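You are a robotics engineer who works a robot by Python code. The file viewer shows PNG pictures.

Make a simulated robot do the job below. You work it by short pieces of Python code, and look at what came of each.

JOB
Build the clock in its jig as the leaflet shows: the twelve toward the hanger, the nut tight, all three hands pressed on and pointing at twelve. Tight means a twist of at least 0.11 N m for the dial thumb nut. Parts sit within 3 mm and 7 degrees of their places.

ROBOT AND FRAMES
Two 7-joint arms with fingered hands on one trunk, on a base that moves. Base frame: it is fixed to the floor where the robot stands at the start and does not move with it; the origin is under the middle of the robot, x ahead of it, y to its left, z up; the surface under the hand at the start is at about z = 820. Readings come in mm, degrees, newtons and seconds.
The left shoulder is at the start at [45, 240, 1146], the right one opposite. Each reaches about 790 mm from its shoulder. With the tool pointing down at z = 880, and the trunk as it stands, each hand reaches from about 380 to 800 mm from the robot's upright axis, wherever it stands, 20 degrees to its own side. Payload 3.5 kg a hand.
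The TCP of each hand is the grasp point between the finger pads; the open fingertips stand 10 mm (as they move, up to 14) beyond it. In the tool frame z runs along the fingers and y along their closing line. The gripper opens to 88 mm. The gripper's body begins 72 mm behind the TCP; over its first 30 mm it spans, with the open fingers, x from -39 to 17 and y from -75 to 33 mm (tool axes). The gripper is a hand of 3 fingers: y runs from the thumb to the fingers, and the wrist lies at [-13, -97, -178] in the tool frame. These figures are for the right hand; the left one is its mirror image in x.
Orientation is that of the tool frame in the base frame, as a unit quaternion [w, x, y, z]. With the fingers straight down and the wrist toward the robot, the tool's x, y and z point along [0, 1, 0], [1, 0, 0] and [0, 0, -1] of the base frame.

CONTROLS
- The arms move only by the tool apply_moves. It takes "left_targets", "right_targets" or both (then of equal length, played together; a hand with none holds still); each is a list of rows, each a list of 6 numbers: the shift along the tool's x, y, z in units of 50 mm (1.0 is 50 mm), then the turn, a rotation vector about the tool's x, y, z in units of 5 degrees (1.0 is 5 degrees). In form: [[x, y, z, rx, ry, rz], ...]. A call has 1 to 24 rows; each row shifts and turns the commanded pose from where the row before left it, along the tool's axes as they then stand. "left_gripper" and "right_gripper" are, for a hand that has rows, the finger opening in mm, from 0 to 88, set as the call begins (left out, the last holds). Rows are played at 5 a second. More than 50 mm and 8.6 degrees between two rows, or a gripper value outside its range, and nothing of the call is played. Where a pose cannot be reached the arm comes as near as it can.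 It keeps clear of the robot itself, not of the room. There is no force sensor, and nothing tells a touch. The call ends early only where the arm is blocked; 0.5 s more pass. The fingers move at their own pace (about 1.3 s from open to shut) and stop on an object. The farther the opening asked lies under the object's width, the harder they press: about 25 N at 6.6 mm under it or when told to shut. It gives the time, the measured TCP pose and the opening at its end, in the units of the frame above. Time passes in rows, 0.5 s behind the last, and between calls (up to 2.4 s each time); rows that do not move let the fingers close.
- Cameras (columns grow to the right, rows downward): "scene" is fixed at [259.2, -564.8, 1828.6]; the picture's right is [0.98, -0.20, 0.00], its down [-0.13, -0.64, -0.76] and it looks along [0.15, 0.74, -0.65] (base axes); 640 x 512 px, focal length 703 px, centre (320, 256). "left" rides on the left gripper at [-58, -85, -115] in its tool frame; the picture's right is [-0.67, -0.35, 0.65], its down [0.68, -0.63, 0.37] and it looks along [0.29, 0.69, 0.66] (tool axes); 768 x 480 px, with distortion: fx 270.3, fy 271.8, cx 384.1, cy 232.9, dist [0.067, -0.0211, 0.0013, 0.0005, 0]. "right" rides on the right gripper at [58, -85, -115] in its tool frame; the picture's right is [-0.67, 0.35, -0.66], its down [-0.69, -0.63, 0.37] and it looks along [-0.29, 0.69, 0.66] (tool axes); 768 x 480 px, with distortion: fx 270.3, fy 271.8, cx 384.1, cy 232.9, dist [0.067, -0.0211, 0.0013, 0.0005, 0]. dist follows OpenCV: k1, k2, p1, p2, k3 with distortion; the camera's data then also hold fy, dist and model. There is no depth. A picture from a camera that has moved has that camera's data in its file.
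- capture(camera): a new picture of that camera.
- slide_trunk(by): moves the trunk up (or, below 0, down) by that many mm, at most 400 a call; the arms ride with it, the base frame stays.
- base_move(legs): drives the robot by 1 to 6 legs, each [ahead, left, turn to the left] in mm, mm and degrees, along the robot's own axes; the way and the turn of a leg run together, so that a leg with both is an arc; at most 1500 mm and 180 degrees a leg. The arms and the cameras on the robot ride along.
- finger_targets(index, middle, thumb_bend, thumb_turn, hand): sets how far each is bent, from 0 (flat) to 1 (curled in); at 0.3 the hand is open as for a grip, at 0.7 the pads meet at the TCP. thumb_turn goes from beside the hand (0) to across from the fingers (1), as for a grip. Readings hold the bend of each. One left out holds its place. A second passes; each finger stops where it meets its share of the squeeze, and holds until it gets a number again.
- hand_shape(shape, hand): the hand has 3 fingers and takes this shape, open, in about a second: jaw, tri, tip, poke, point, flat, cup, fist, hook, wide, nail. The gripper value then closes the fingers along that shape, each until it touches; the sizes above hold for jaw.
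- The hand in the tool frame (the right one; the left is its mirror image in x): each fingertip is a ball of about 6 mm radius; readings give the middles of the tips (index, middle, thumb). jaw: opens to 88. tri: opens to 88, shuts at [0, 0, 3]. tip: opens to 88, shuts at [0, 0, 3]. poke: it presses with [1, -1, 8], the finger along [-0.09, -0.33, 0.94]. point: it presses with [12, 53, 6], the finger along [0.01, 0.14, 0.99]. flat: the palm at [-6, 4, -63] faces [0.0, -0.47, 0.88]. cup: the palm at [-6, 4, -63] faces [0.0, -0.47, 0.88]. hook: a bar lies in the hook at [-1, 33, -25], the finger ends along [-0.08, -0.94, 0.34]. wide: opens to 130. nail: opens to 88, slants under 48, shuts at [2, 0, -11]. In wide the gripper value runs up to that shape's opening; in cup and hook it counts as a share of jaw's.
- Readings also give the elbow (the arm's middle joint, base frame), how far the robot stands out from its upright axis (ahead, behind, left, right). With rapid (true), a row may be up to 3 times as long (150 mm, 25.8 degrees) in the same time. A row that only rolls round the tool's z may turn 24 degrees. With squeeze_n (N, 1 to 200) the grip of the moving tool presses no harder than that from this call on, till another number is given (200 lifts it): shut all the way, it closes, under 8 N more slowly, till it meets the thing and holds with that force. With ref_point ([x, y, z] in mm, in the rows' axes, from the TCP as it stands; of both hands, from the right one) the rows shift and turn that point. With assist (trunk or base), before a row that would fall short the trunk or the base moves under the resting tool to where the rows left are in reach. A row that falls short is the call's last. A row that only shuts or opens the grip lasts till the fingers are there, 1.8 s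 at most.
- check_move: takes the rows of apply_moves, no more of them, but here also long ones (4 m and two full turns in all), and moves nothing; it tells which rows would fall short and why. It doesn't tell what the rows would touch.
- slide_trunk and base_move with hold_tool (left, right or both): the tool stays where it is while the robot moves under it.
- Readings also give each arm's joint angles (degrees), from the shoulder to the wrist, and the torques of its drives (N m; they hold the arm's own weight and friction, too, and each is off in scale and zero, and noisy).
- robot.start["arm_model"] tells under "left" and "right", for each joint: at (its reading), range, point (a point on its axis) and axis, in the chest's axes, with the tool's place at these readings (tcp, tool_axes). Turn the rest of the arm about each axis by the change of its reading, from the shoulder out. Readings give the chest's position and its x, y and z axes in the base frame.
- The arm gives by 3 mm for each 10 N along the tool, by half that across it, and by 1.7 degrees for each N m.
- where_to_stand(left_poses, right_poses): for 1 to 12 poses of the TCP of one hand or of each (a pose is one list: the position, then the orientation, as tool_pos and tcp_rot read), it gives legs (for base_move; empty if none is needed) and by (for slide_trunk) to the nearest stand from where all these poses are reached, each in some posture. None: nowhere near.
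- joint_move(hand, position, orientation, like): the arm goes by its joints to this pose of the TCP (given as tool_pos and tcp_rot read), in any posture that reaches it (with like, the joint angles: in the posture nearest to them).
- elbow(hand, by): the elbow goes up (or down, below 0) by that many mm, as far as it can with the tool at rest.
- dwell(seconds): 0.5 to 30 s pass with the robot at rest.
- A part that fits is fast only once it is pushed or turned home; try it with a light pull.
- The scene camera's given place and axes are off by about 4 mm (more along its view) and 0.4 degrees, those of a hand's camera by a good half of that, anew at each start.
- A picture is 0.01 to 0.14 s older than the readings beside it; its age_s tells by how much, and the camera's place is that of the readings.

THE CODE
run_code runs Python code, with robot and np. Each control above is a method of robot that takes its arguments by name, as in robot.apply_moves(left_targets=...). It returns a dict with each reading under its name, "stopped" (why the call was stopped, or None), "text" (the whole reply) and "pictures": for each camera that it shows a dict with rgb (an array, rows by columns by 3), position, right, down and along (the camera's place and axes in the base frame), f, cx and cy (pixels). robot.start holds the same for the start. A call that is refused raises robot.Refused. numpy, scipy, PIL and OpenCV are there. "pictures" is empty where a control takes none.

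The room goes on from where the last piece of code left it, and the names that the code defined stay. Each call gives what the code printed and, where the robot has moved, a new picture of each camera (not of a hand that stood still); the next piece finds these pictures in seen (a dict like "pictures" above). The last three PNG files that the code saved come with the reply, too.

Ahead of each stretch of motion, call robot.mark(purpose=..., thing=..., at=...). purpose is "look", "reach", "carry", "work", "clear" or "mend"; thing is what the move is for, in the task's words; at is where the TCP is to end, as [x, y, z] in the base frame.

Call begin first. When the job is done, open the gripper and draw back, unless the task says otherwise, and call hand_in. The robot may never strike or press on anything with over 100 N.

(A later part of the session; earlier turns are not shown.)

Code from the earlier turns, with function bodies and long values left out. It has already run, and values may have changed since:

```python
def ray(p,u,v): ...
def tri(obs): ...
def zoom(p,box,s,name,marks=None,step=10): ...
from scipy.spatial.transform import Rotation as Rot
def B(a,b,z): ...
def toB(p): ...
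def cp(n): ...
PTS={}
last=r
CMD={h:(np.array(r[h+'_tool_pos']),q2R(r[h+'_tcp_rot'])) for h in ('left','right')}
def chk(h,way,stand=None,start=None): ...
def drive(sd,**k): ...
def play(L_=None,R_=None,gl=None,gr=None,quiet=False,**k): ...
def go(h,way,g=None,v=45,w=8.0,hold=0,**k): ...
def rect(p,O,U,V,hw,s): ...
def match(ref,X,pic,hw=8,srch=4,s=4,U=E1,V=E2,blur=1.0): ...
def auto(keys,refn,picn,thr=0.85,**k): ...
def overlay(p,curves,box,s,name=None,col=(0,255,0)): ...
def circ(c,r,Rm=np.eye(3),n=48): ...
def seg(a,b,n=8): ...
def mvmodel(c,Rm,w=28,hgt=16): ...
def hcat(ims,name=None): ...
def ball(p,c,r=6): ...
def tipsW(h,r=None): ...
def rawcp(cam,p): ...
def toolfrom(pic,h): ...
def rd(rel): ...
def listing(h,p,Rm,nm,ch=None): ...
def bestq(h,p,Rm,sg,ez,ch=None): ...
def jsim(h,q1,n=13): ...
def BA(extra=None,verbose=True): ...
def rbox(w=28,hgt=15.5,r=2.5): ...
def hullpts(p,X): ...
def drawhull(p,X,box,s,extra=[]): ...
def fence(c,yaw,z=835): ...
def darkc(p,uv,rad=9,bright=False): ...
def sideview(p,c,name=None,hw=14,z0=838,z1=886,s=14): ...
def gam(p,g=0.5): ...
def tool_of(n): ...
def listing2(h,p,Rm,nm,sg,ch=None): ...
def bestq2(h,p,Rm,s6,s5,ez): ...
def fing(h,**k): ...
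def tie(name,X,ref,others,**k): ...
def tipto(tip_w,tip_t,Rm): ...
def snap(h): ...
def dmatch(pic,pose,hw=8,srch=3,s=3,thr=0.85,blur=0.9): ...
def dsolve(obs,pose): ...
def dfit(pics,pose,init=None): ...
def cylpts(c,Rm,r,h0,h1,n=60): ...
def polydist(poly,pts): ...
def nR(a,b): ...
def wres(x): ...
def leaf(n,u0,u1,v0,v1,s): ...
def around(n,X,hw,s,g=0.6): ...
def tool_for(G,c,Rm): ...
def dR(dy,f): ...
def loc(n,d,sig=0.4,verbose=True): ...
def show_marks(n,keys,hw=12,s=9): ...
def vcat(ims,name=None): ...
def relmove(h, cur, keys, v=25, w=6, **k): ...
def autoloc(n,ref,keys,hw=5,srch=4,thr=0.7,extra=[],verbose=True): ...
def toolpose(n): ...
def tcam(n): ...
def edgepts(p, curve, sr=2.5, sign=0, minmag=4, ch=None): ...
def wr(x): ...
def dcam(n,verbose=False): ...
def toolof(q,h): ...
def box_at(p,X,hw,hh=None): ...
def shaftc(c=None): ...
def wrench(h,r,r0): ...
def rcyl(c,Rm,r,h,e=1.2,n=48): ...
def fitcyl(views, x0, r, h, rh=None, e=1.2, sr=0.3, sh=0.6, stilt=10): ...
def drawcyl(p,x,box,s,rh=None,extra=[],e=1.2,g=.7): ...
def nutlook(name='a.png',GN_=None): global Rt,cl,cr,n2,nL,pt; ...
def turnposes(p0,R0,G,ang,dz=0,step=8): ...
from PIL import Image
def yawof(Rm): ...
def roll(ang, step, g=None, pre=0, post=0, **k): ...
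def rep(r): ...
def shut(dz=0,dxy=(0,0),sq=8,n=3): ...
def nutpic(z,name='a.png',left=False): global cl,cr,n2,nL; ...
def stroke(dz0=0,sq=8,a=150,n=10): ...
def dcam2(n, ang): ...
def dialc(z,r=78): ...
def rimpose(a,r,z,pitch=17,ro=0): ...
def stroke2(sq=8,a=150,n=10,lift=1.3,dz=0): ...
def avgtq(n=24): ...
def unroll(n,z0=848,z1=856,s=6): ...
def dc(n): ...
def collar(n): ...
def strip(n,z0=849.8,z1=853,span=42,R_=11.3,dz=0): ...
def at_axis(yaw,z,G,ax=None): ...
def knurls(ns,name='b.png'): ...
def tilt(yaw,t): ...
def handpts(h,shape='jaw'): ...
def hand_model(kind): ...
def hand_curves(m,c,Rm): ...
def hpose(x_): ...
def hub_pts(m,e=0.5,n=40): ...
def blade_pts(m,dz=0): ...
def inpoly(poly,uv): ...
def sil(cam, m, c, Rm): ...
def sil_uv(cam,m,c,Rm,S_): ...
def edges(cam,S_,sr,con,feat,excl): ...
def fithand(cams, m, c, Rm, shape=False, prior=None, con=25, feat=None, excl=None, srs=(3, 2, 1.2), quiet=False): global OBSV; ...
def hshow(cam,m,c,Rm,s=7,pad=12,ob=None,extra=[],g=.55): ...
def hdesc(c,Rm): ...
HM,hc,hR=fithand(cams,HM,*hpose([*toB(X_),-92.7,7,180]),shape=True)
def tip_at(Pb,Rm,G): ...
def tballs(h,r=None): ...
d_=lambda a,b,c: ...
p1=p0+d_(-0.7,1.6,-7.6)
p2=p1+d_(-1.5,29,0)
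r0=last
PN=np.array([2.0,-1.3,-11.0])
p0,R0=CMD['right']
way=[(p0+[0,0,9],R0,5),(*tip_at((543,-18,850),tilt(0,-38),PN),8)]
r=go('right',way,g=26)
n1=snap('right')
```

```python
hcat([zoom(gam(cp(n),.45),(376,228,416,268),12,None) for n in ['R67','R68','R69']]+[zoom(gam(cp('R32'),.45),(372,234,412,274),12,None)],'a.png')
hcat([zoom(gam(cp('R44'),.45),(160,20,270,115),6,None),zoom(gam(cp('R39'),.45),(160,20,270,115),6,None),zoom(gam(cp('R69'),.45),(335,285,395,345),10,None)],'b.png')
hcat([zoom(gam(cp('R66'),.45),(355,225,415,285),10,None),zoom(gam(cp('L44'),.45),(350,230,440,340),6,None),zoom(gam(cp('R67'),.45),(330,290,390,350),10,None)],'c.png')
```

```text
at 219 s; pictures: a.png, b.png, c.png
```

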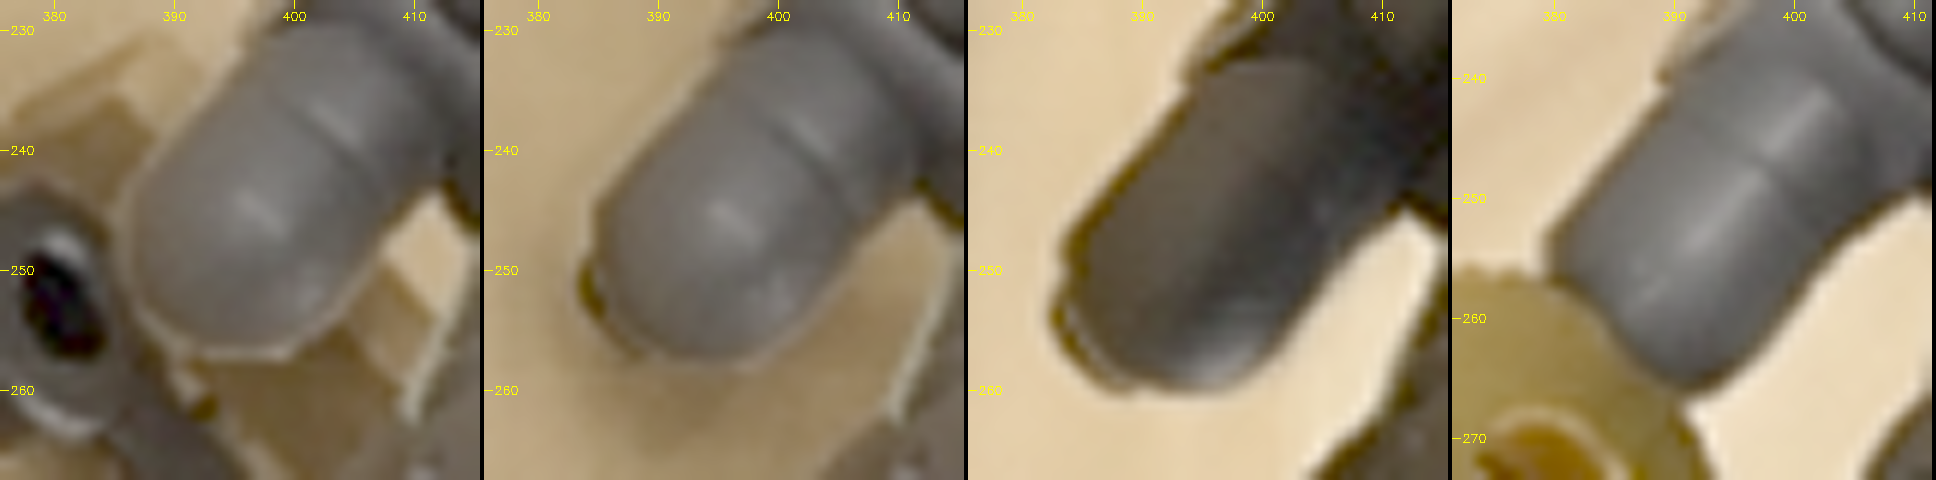

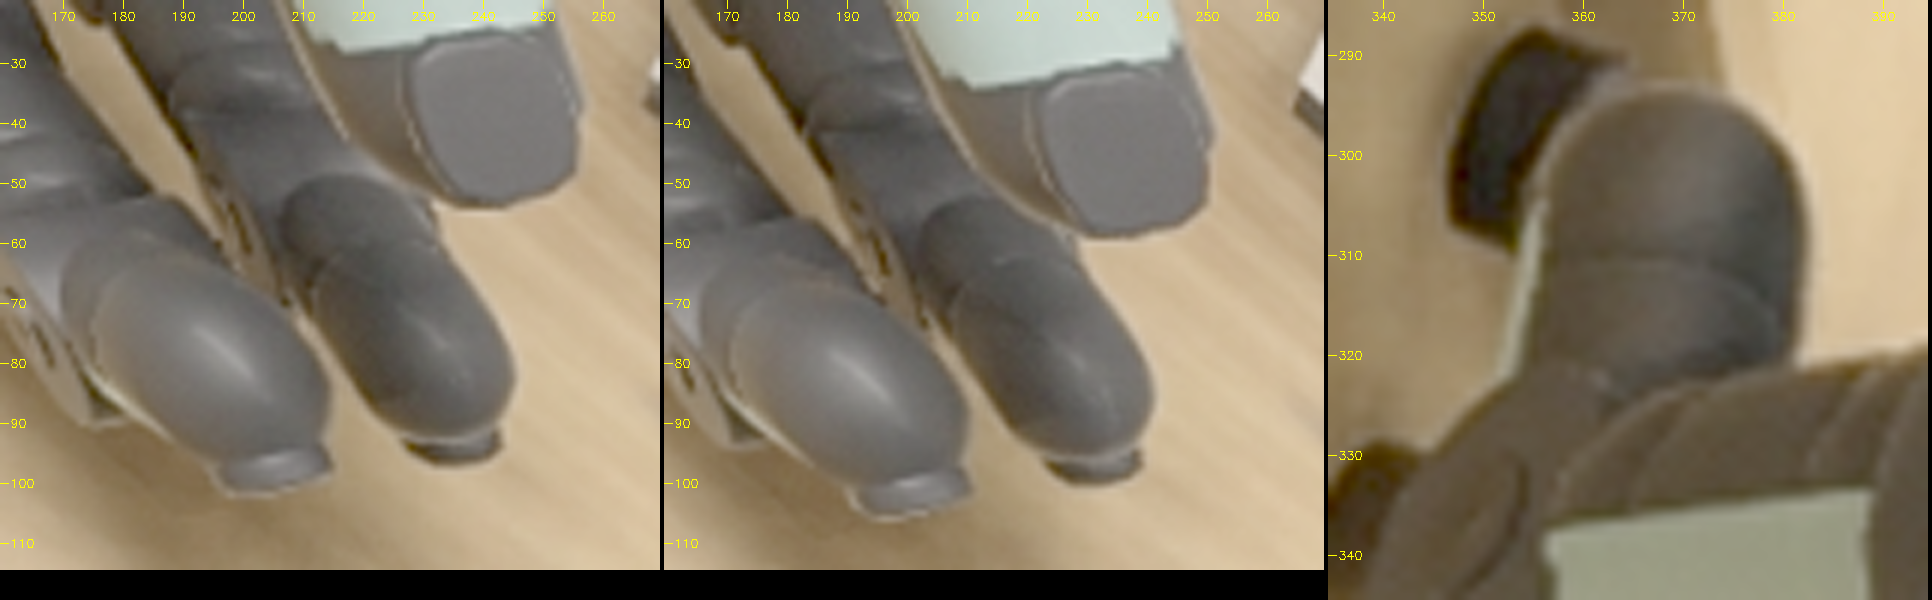

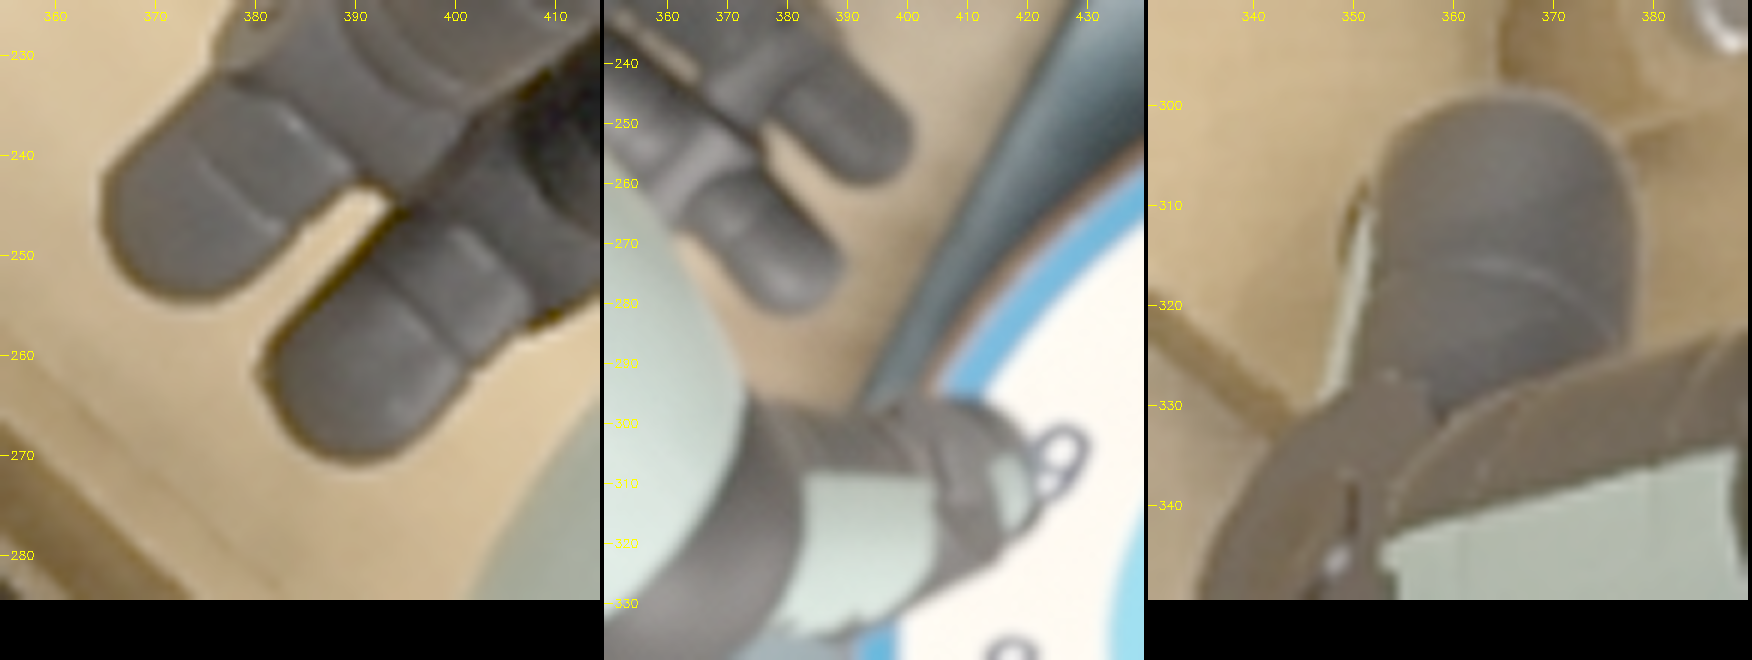

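```python
hc0,hR0=hc.copy(),hR.copy()
loc('R69',[('peg min',(372.6,386.4)),('peg washer',(395.3,191.6)),('sec top',(389.8,418.8)),('min hub',(378.3,370.7)),(B(557.1,-38.7,834.6),(373.8,277.5))])
def rel_prior(c0,R0,sp=(5,5,.2),sr=(.7,.7,5)):
    return lambda c,Rm: np.r_[toB(c-c0)/sp,np.degrees(toB(Rot.from_matrix(Rm@R0.T).as_rotvec()))/sr]
ex=[[(356,292),(385,285),(385,340),(340,340),(352,306)]]
_,hc,hR=fithand([cp('R69')],HM,hc0+d_(-1.5,-2.5,0),hR0,prior=rel_prior(hc0,hR0),excl=[ex],con=15);print(hdesc(hc,hR))
rail=[np.array([B(554.6,-38.7,826),B(559.6,-38.7,826),B(559.6,-38.7,834.6),B(554.6,-38.7,834.6),B(554.6,-38.7,826),B(554.6,-100,826)]),np.array([B(554.6,-38.7,834.6),B(554.6,-100,834.6)])]
tc=tcam('R69')
for nm,uv,x0 in [('ball',(393.3,250.3),None),('corner',(382.6,254),None),('edge mid',(385.6,257.5),None)]:
    o_,dd=ray(tc,*uv);print(nm,[np.round(o_+dd*(xx-o_[0])/dd[0],1).tolist() for xx in ((1.0,1.5) if nm!='corner' else (4,4.5))])
hcat([hshow(cp('R69'),HM,hc,hR,12,ob=OBSV[0],extra=rail,pad=18),overlay(gam(cp('R67'),.55),hand_curves(HM,hc0,hR0)+rail,(355,220,415,300),12)],'a.png')
```

```text
R69 PE [-0.76 -0.4   0.15 -0.01 -0.03 -0.06] res [1.15 0.43 0.59 0.98 3.63]
n [26] rms 0.21 sd [0.38 0.3  0.2  0.72 1.24 4.8 ] 
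foot [543.16 -44.91 833.17] heading -95.7 blade rise -7.8 axis [-0.02  0.14 -0.99]
ball [[1.0, 19.3, -11.0], [1.5, 18.4, -12.0]]
corner [[4.0, 15.2, -7.1], [4.5, 14.2, -8.1]]
edge mid [[1.0, 15.5, -6.4], [1.5, 14.6, -7.4]]
at 219 s; pictures: a.png
```

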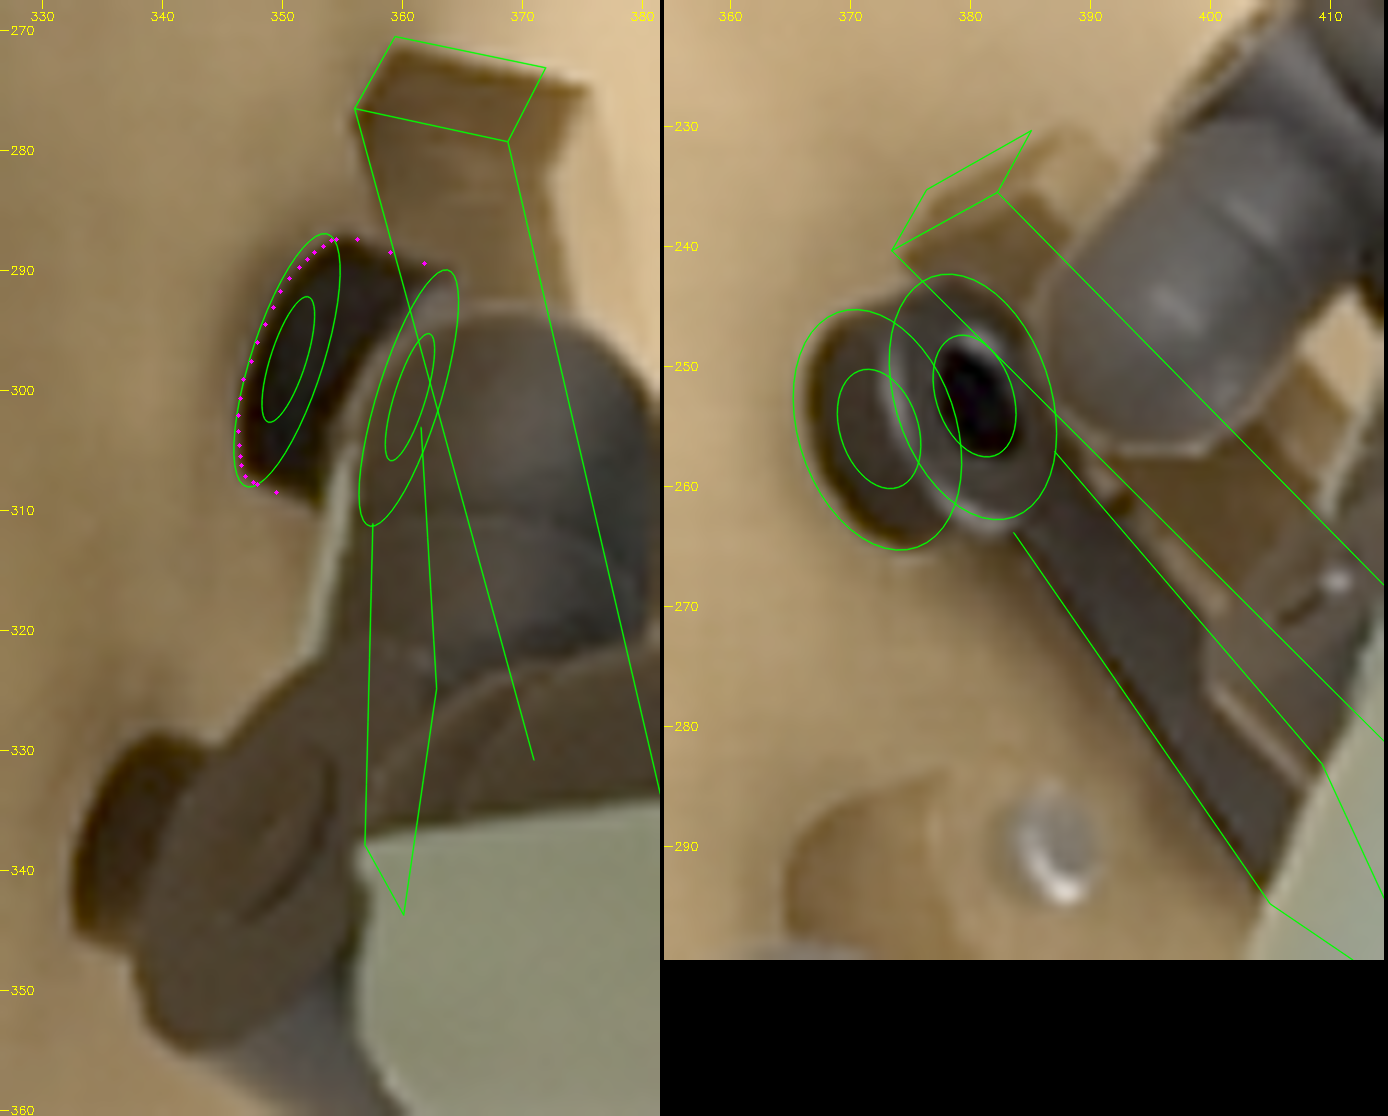

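```python
Rt38=tilt(0,-38);NC=np.array([5.0,51,9.3])
robot.mark(purpose='mend',thing='hour hand',at=[float(v) for v in tip_at((543.2,-44.9,831),Rt38,NC)[0]])
r=go('right',[(*tip_at((585,-30,848),Rt38,NC),8),(*tip_at((548,-45,846),Rt38,NC),10),(*tip_at((543.2,-45.5,840),Rt38,NC),4)],g=88)
n1=snap('right');print(n1,[toB(w) for w in tipsW('right')])
hcat([overlay(gam(cp(n1),.55),hand_curves(HM,hc,hR),(340,170,440,270),9),show_marks(n1,['peg washer','sec top','peg hr','peg min','min hub'],10,9)],'a.png')
```

```text
t 221.2 chest [25.5, 128.1, 1144.3]
right [472.3 144.7 849.3] B [491.96 -44.48 849.3 ] err [ 0.07 -0.8  -1.11] rot err [-0.   -0.09  0.08] w 82.2 
   q [88.9, 37.2, -100.4, 117.5, 94.3, -137.2, 143.7] el [467.0, -30.3, 1122.4] tips [[0.1, 48.6, 2.4], [-8.3, -2.1, -40.1], [0.4, -49.4, 1.4]]
R70 [array([540.57, -45.81, 847.42]), array([489.78, -26.31, 885.99]), array([442.57, -45.1 , 847.88])]
at 221 s; pictures: scene, right, a.png
```

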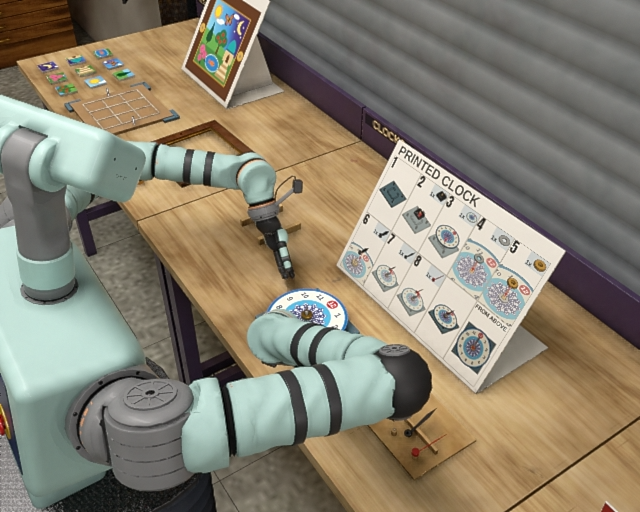

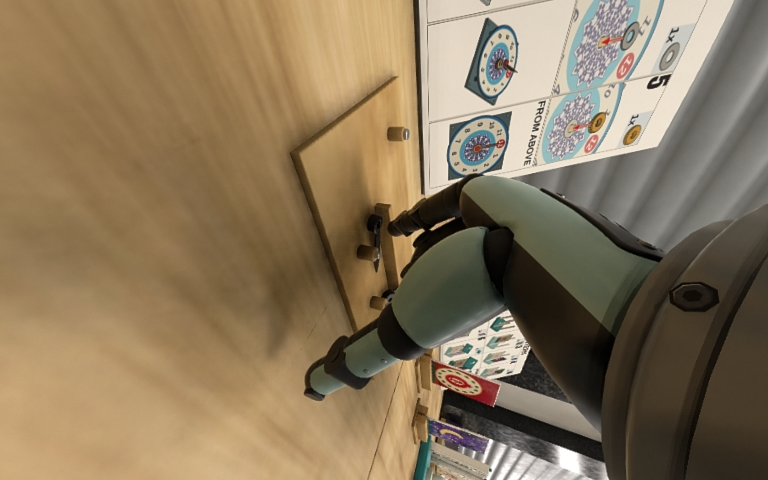

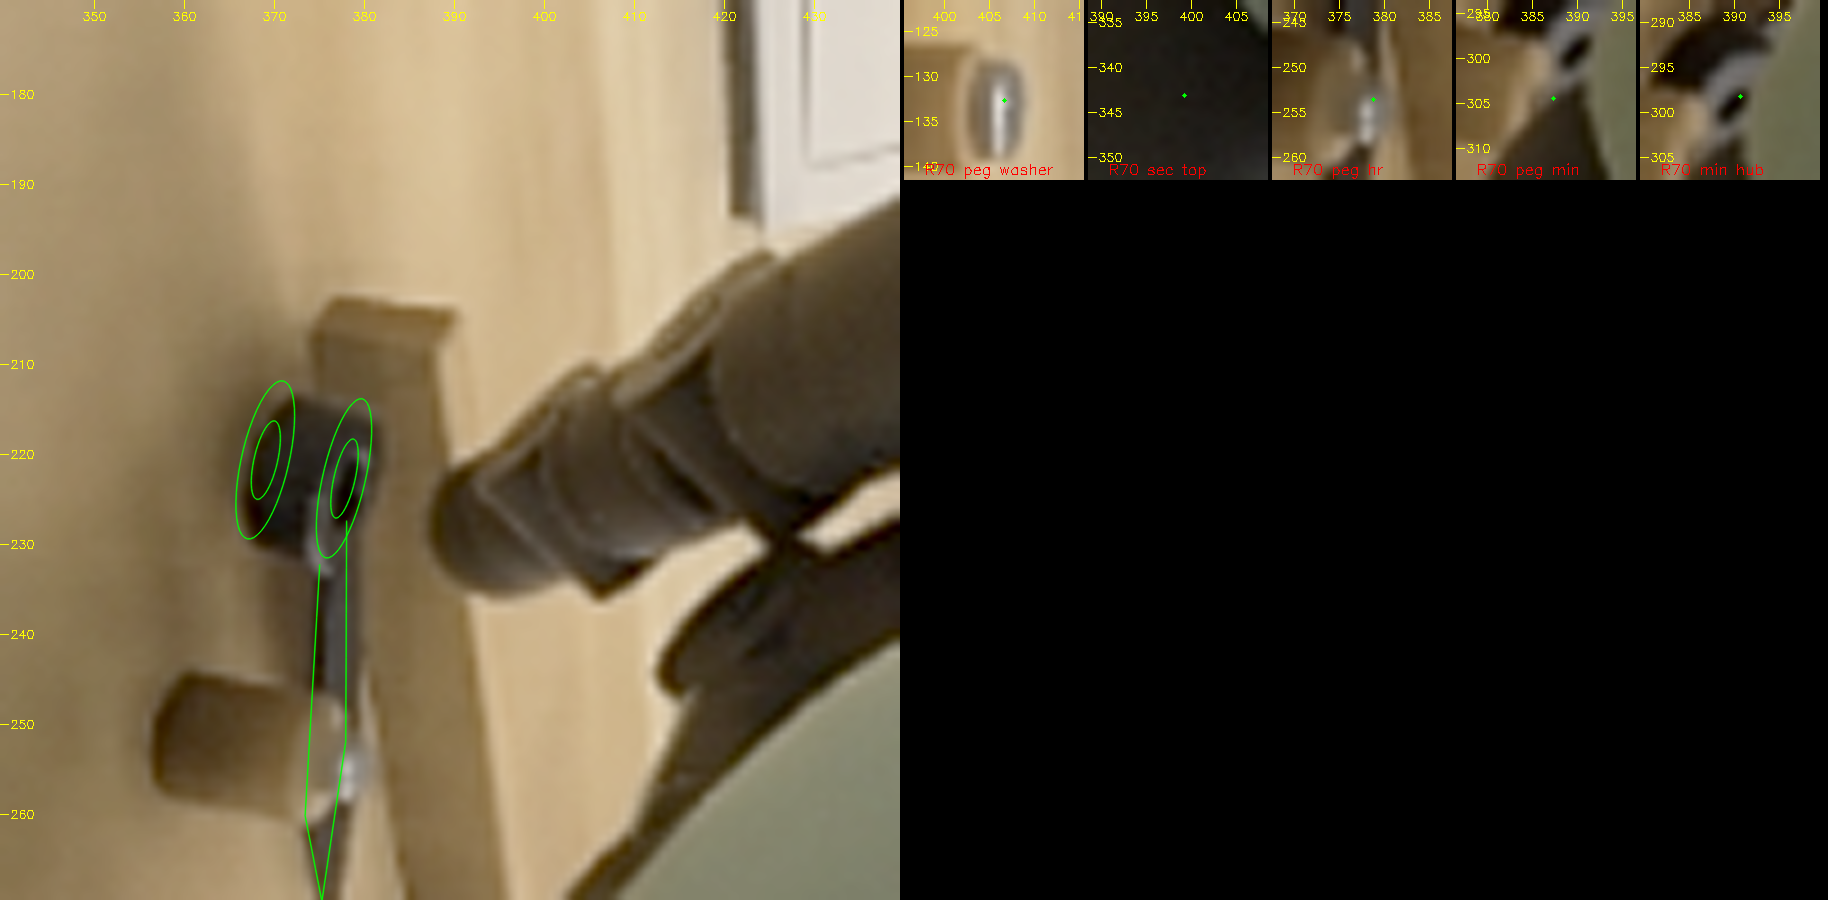

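```python
loc('R69',[('peg min',(372.6,386.4)),('peg washer',(395.3,191.6)),('sec top',(389.8,418.8)),('min hub',(378.3,370.7))])
loc('R70',[('peg washer',(407.2,133.5)),('peg hr',(379.2,255.0)),('min hub',(390.0,299.0))])
ex2=[[(374,205),(392,205),(392,240),(374,240)],[(350,240),(385,245),(385,265),(350,262)]]
_,hc,hR=fithand([cp('R69'),cp('R70')],HM,hc,hR,prior=rel_prior(hc0,hR0,sp=(5,5,.4)),excl=[ex,ex2],con=12);print(hdesc(hc,hR))
pt,Rt=toolpose('R70');o_,dd=ray(tcam('R70'),395.6,228.0);ib=o_+dd*((np.array([0.1,48.6,2.4])-o_)@dd);print(ib,'ball',toB(pt+Rt@ib),'tool',toB(pt),'cmd',toB(CMD['right'][0]))
Xr,e_=tri([(cp('R69'),371.5,282.3),(cp('R70'),387.3,209.3),(cp('R67'),385.2,235.7)]);print('rail corner',toB(Xr),e_)
hcat([hshow(cp('R69'),HM,hc,hR,10,ob=OBSV[0],pad=18),hshow(cp('R70'),HM,hc,hR,10,ob=OBSV[1],pad=22,extra=[ball(cp('R70'),pt+Rt@ib)])],'a.png')
```

```text
R69 PE [-0.45 -0.1   0.28  0.02 -0.04 -0.06] res [0.69 0.52 0.9  0.84]
R70 PE [-0.22 -0.65  0.22  0.02  0.02 -0.06] res [0.21 0.46 0.78]
n [25, 31] rms 0.30 sd [0.38 0.22 0.21 0.71 1.34 1.3 ] 
foot [543.24 -45.34 833.48] heading -98.3 blade rise -6.7 axis [ 0.02  0.11 -0.99]
[-0.34 48.81  1.95] ball [541.75 -45.32 846.52] tool [492.95 -43.93 847.97] cmd [492.2  -43.71 850.41]
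rail corner [553.39 -39.35 837.14] [0.13, 0.13, 0.24]
at 221 s; pictures: a.png
```

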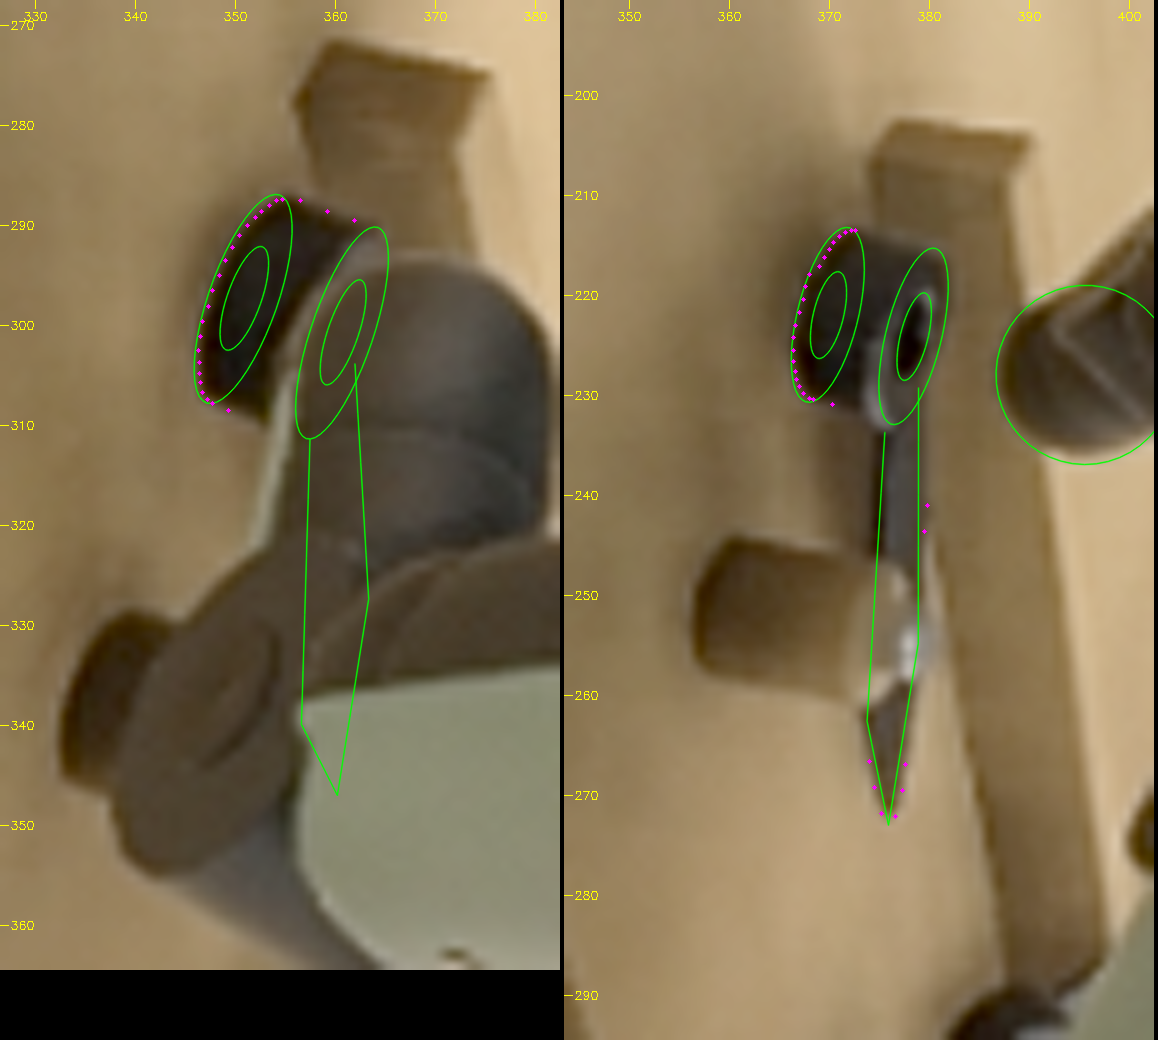

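```python
p0,R0=CMD['right'];r0=last
p1=p0+d_(-0.5,0.3,-10.3)
r=go('right',[(p1+[0,0,3],R0,4),(p1,R0,3)])
n1=snap('right');print(wrench('right',r,r0))
hcat([zoom(gam(cp(n1),.5),(355,190,425,280),10,None),overlay(gam(cp(n1),.5),hand_curves(HM,hc,hR),(355,190,425,280),10)],'a.png')
```

```text
t 222.0 chest [25.3, 128.0, 1144.3]
right [470.9 145.6 838.4] B [491.01 -43.12 838.4 ] err [-0.75  0.01 -1.71] rot err [-0.   -0.09  0.08] w 82.5 
   q [87.7, 36.4, -100.9, 116.5, 92.8, -136.8, 143.8] el [465.6, -23.3, 1117.7] tips [[0.1, 48.6, 2.4], [-8.3, -2.1, -40.1], [0.4, -49.4, 1.4]]
[ 0.47  0.22 -0.08]
at 222 s; pictures: scene, right, a.png
```

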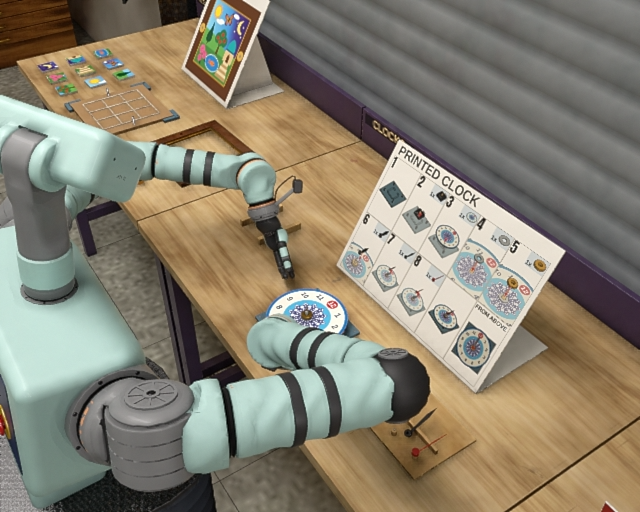

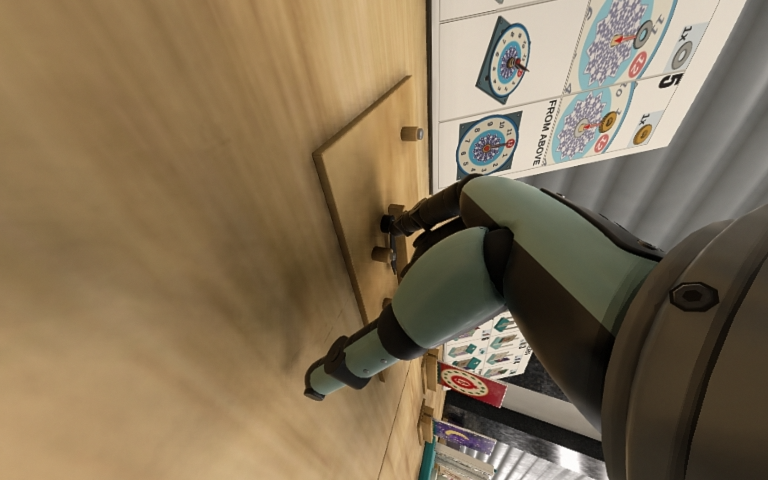

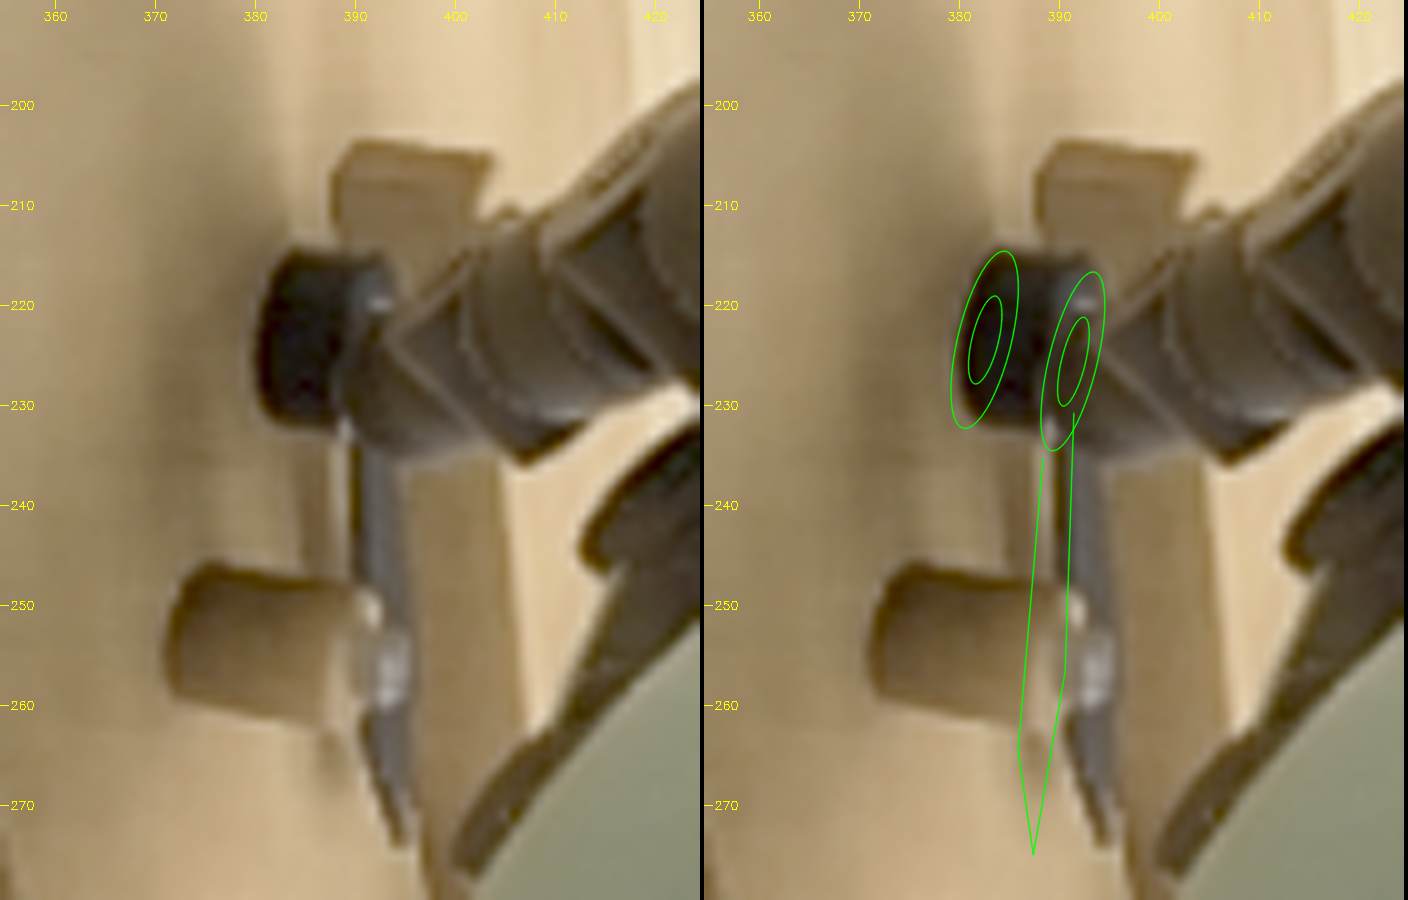

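```python
p0,R0=CMD['right'];r0=last
p2=p0+d_(0.5,28,-0.5)
robot.mark(purpose='work',thing='hour hand',at=[float(v) for v in p2])
r=go('right',[(p0+d_(0.4,2,-0.5),R0,2.5),(p2,R0,5)])
n1=snap('right');print(wrench('right',r,r0))
hcat([zoom(gam(cp(n1),.5),(355,190,425,310),8,None),overlay(gam(cp(n1),.5),hand_curves(HM,hc+d_(0.5,28,0),hR),(355,190,425,310),8)],'a.png')
```

```text
t 223.9 chest [25.2, 128.1, 1144.3]
right [462.6 171.5 838.4] B [493.11 -16.   838.4 ] err [ 1.06 -0.2  -1.21] rot err [-0.17 -0.02 -0.13] w 78.2 
   q [89.3, 31.1, -100.9, 112.5, 95.9, -137.3, 145.3] el [460.7, 3.8, 1115.9] tips [[0.2, 49.9, 2.0], [-8.3, -2.1, -40.1], [0.4, -49.4, 1.4]]
[ 0.59 -1.11  0.4 ]
at 224 s; pictures: scene, right, a.png
```

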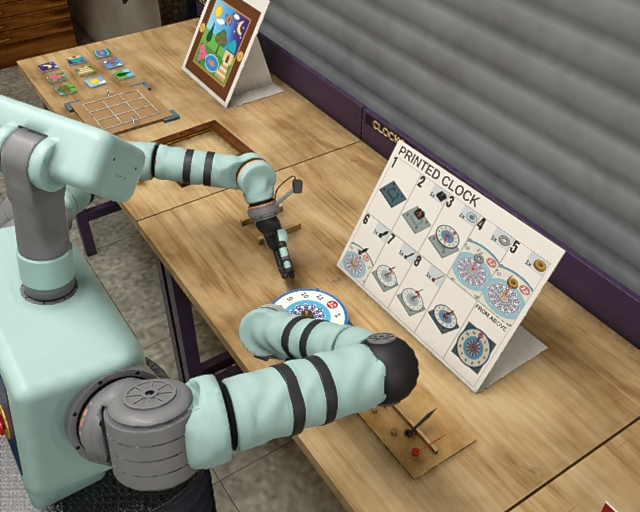

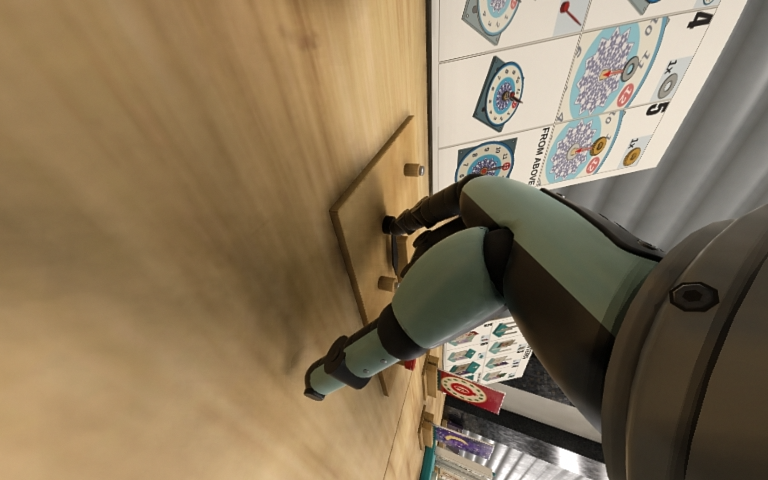

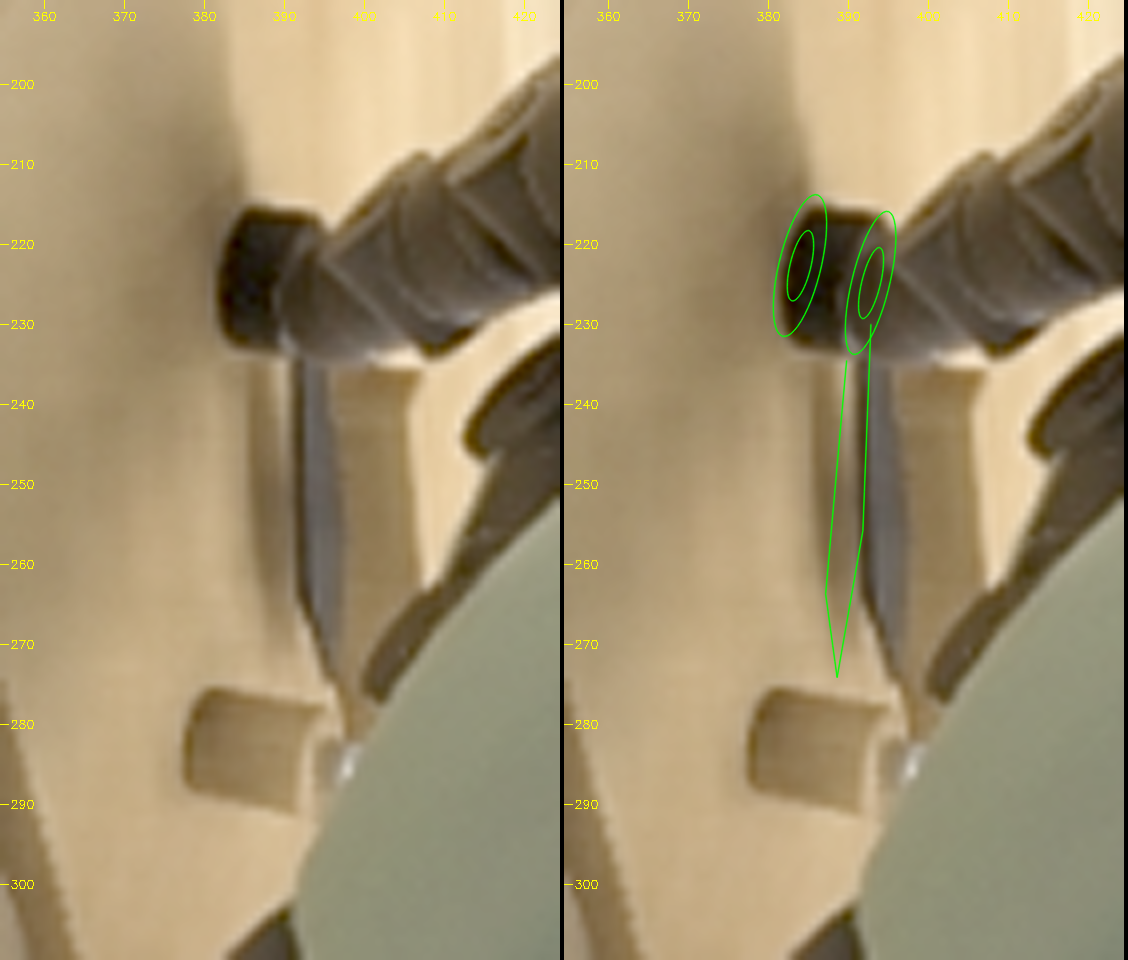

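```python
loc('R72',[('peg washer',(423.0,169.5)),('peg hr',(397.7,285.2))],verbose=True) if 0 else None
hc1=hc+d_(0.3,27,0)
p0,R0=CMD['right'];YW=-8;Rp=tilt(YW,-38);PN=np.array([1.6,-0.6,-11.2])
hb=toB(hc1)
robot.mark(purpose='reach',thing='hour hand',at=[float(v) for v in tip_at((hb[0],hb[1],832),Rp,PN)[0]])
r=go('right',[(p0+[0,0,9],R0,4.5)],quiet=True)
r=go('right',[(*tip_at((hb[0]-12,hb[1],860),Rp,PN),10),(*tip_at((hb[0],hb[1],850),Rp,PN),8),(*tip_at((hb[0],hb[1],842),Rp,PN),4)],g=23)
n1=snap('right');print(n1,[toB(w) for w in tipsW('right')])
hcat([overlay(gam(cp(n1),.55),hand_curves(HM,hc1,hR),(330,230,430,350),8),show_marks(n1,['peg washer','sec top','peg hr','peg min','min hub'],10,9)],'a.png')
```

```text
t 227.5 chest [25.6, 128.2, 1144.2]
right [513.5 178.9 832.1] B [543.03 -28.38 832.1 ] err [ 0.74 -1.73 -2.06] rot err [0.15 0.19 0.  ] w 23.5 
   q [86.2, 31.4, -95.8, 99.4, 92.8, -132.9, 135.8] el [457.9, -2.2, 1102.7] tips [[2.0, 17.6, -11.6], [-8.2, -3.0, -38.8], [1.7, -18.0, -12.3]]
R73 [array([561.69, -22.23, 840.  ]), array([542.56, -10.84, 867.79]), array([526.46, -17.08, 840.82])]
at 227 s; pictures: scene, right, a.png
```

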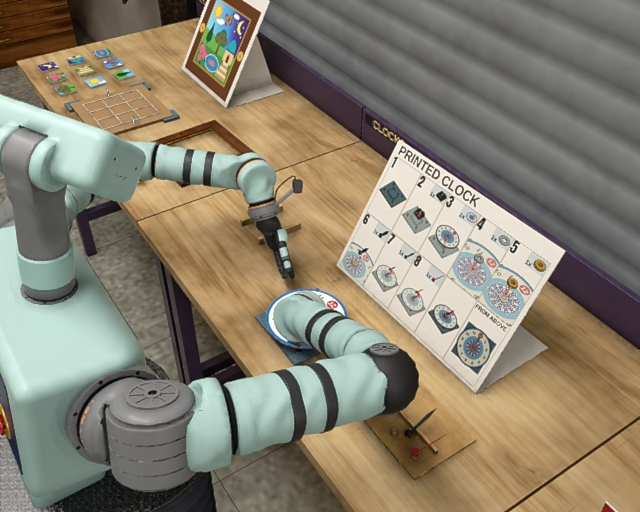

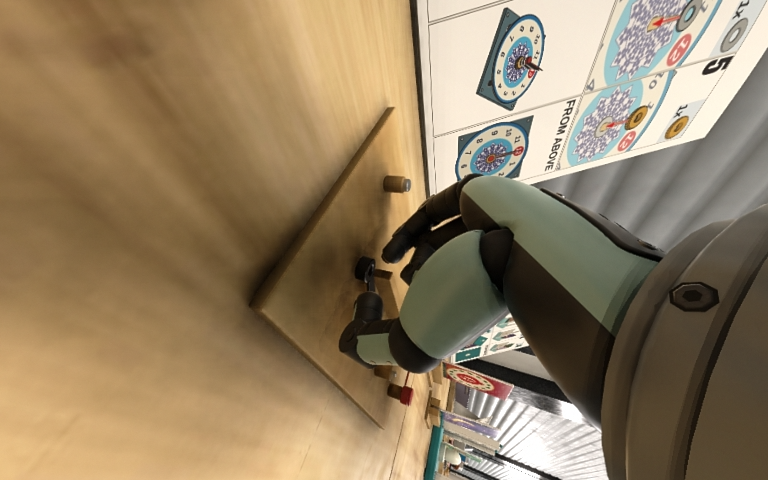

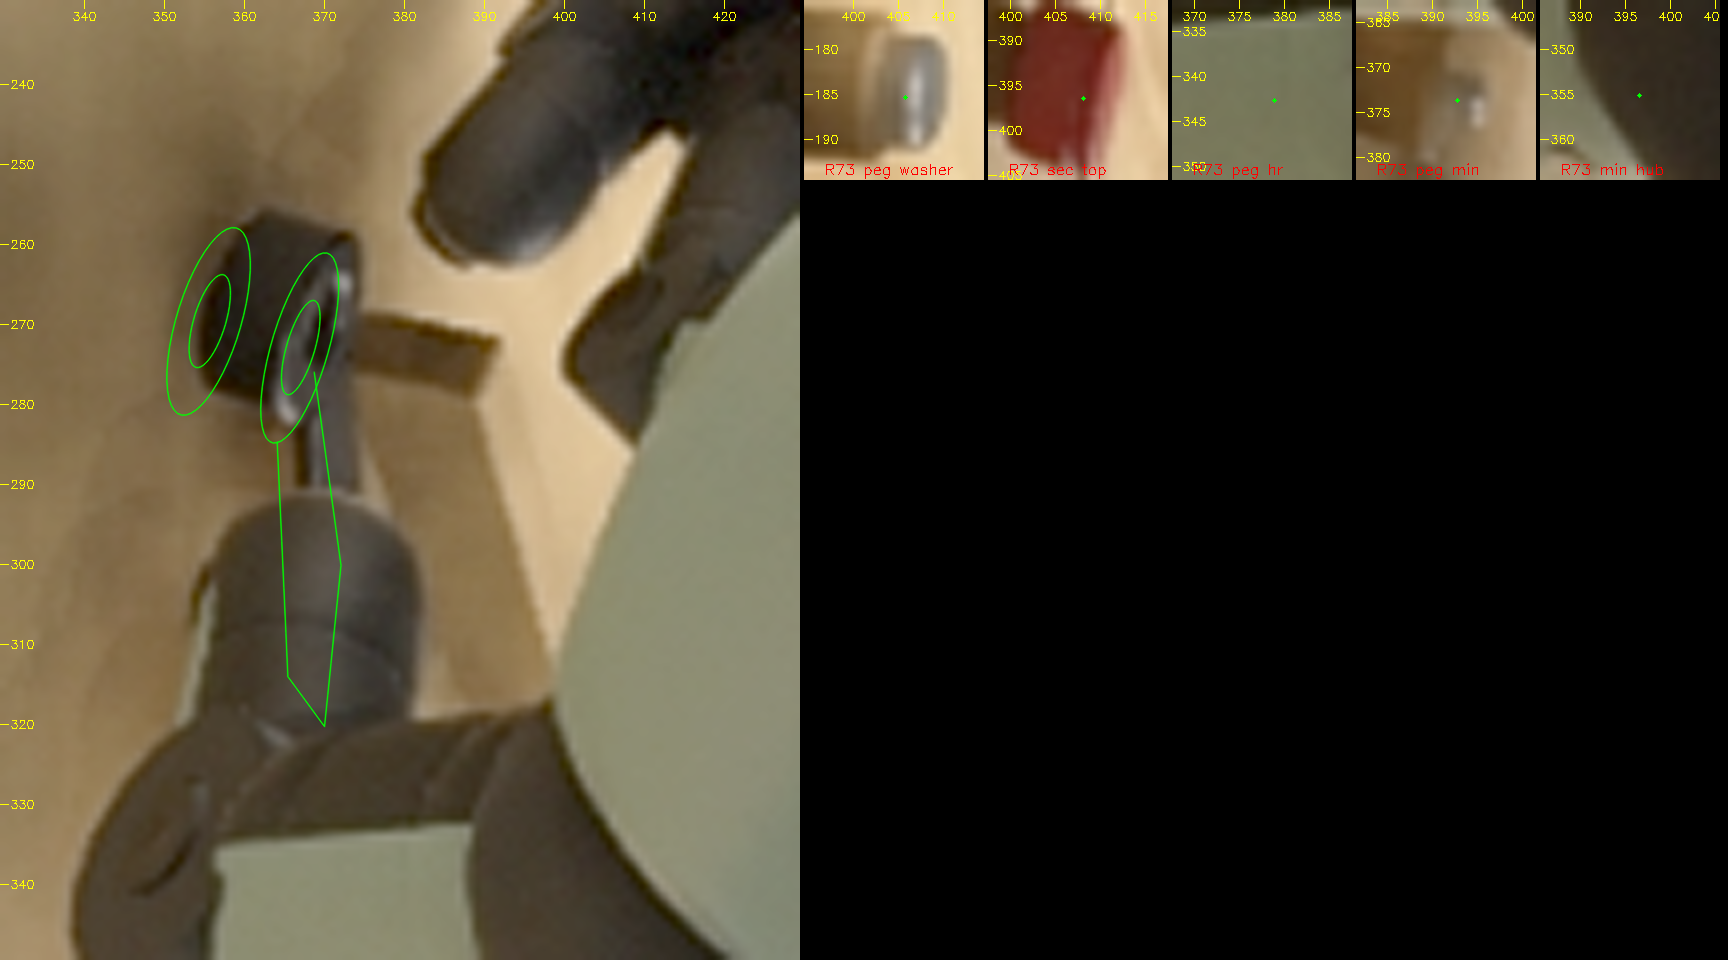

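```python
PTS['rail c']=Xr
show_marks('R72',['peg washer','peg hr','rail c','tray c4'],10,9)
loc('R73',[('peg washer',(408.3,184.7)),('sec top',(410.3,396.8)),('peg min',(395.0,374.0)),('rail c',(388.7,279.4))])
Image.fromarray(show_marks('R72',['peg washer','peg hr','rail c','tray c4'],10,9)).save('b.png')
ex=[[(350,289),(390,289),(390,340),(340,340)]]
_,hc2,hR2=fithand([cp('R73')],HM,hc1+d_(1,0.5,0),hR,prior=rel_prior(hc,hR0,sp=(50,50,.3),sr=(.7,.7,10)),excl=[ex],con=12);print(hdesc(hc2,hR2))
Image.fromarray(hshow(cp('R73'),HM,hc2,hR2,10,ob=OBSV[0],pad=18)).save('a.png')
```

```text
R73 PE [-1.06  0.42  0.53  0.05 -0.11  0.03] res [0.19 0.21 0.3  0.76]
n [43] rms 0.45 sd [0.47 0.35 0.26 0.72 0.87 1.48] 
foot [544.87 -18.43 833.43] heading -96.4 blade rise -7.8 axis [ 0.06  0.13 -0.99]
at 227 s; pictures: b.png, a.png
```

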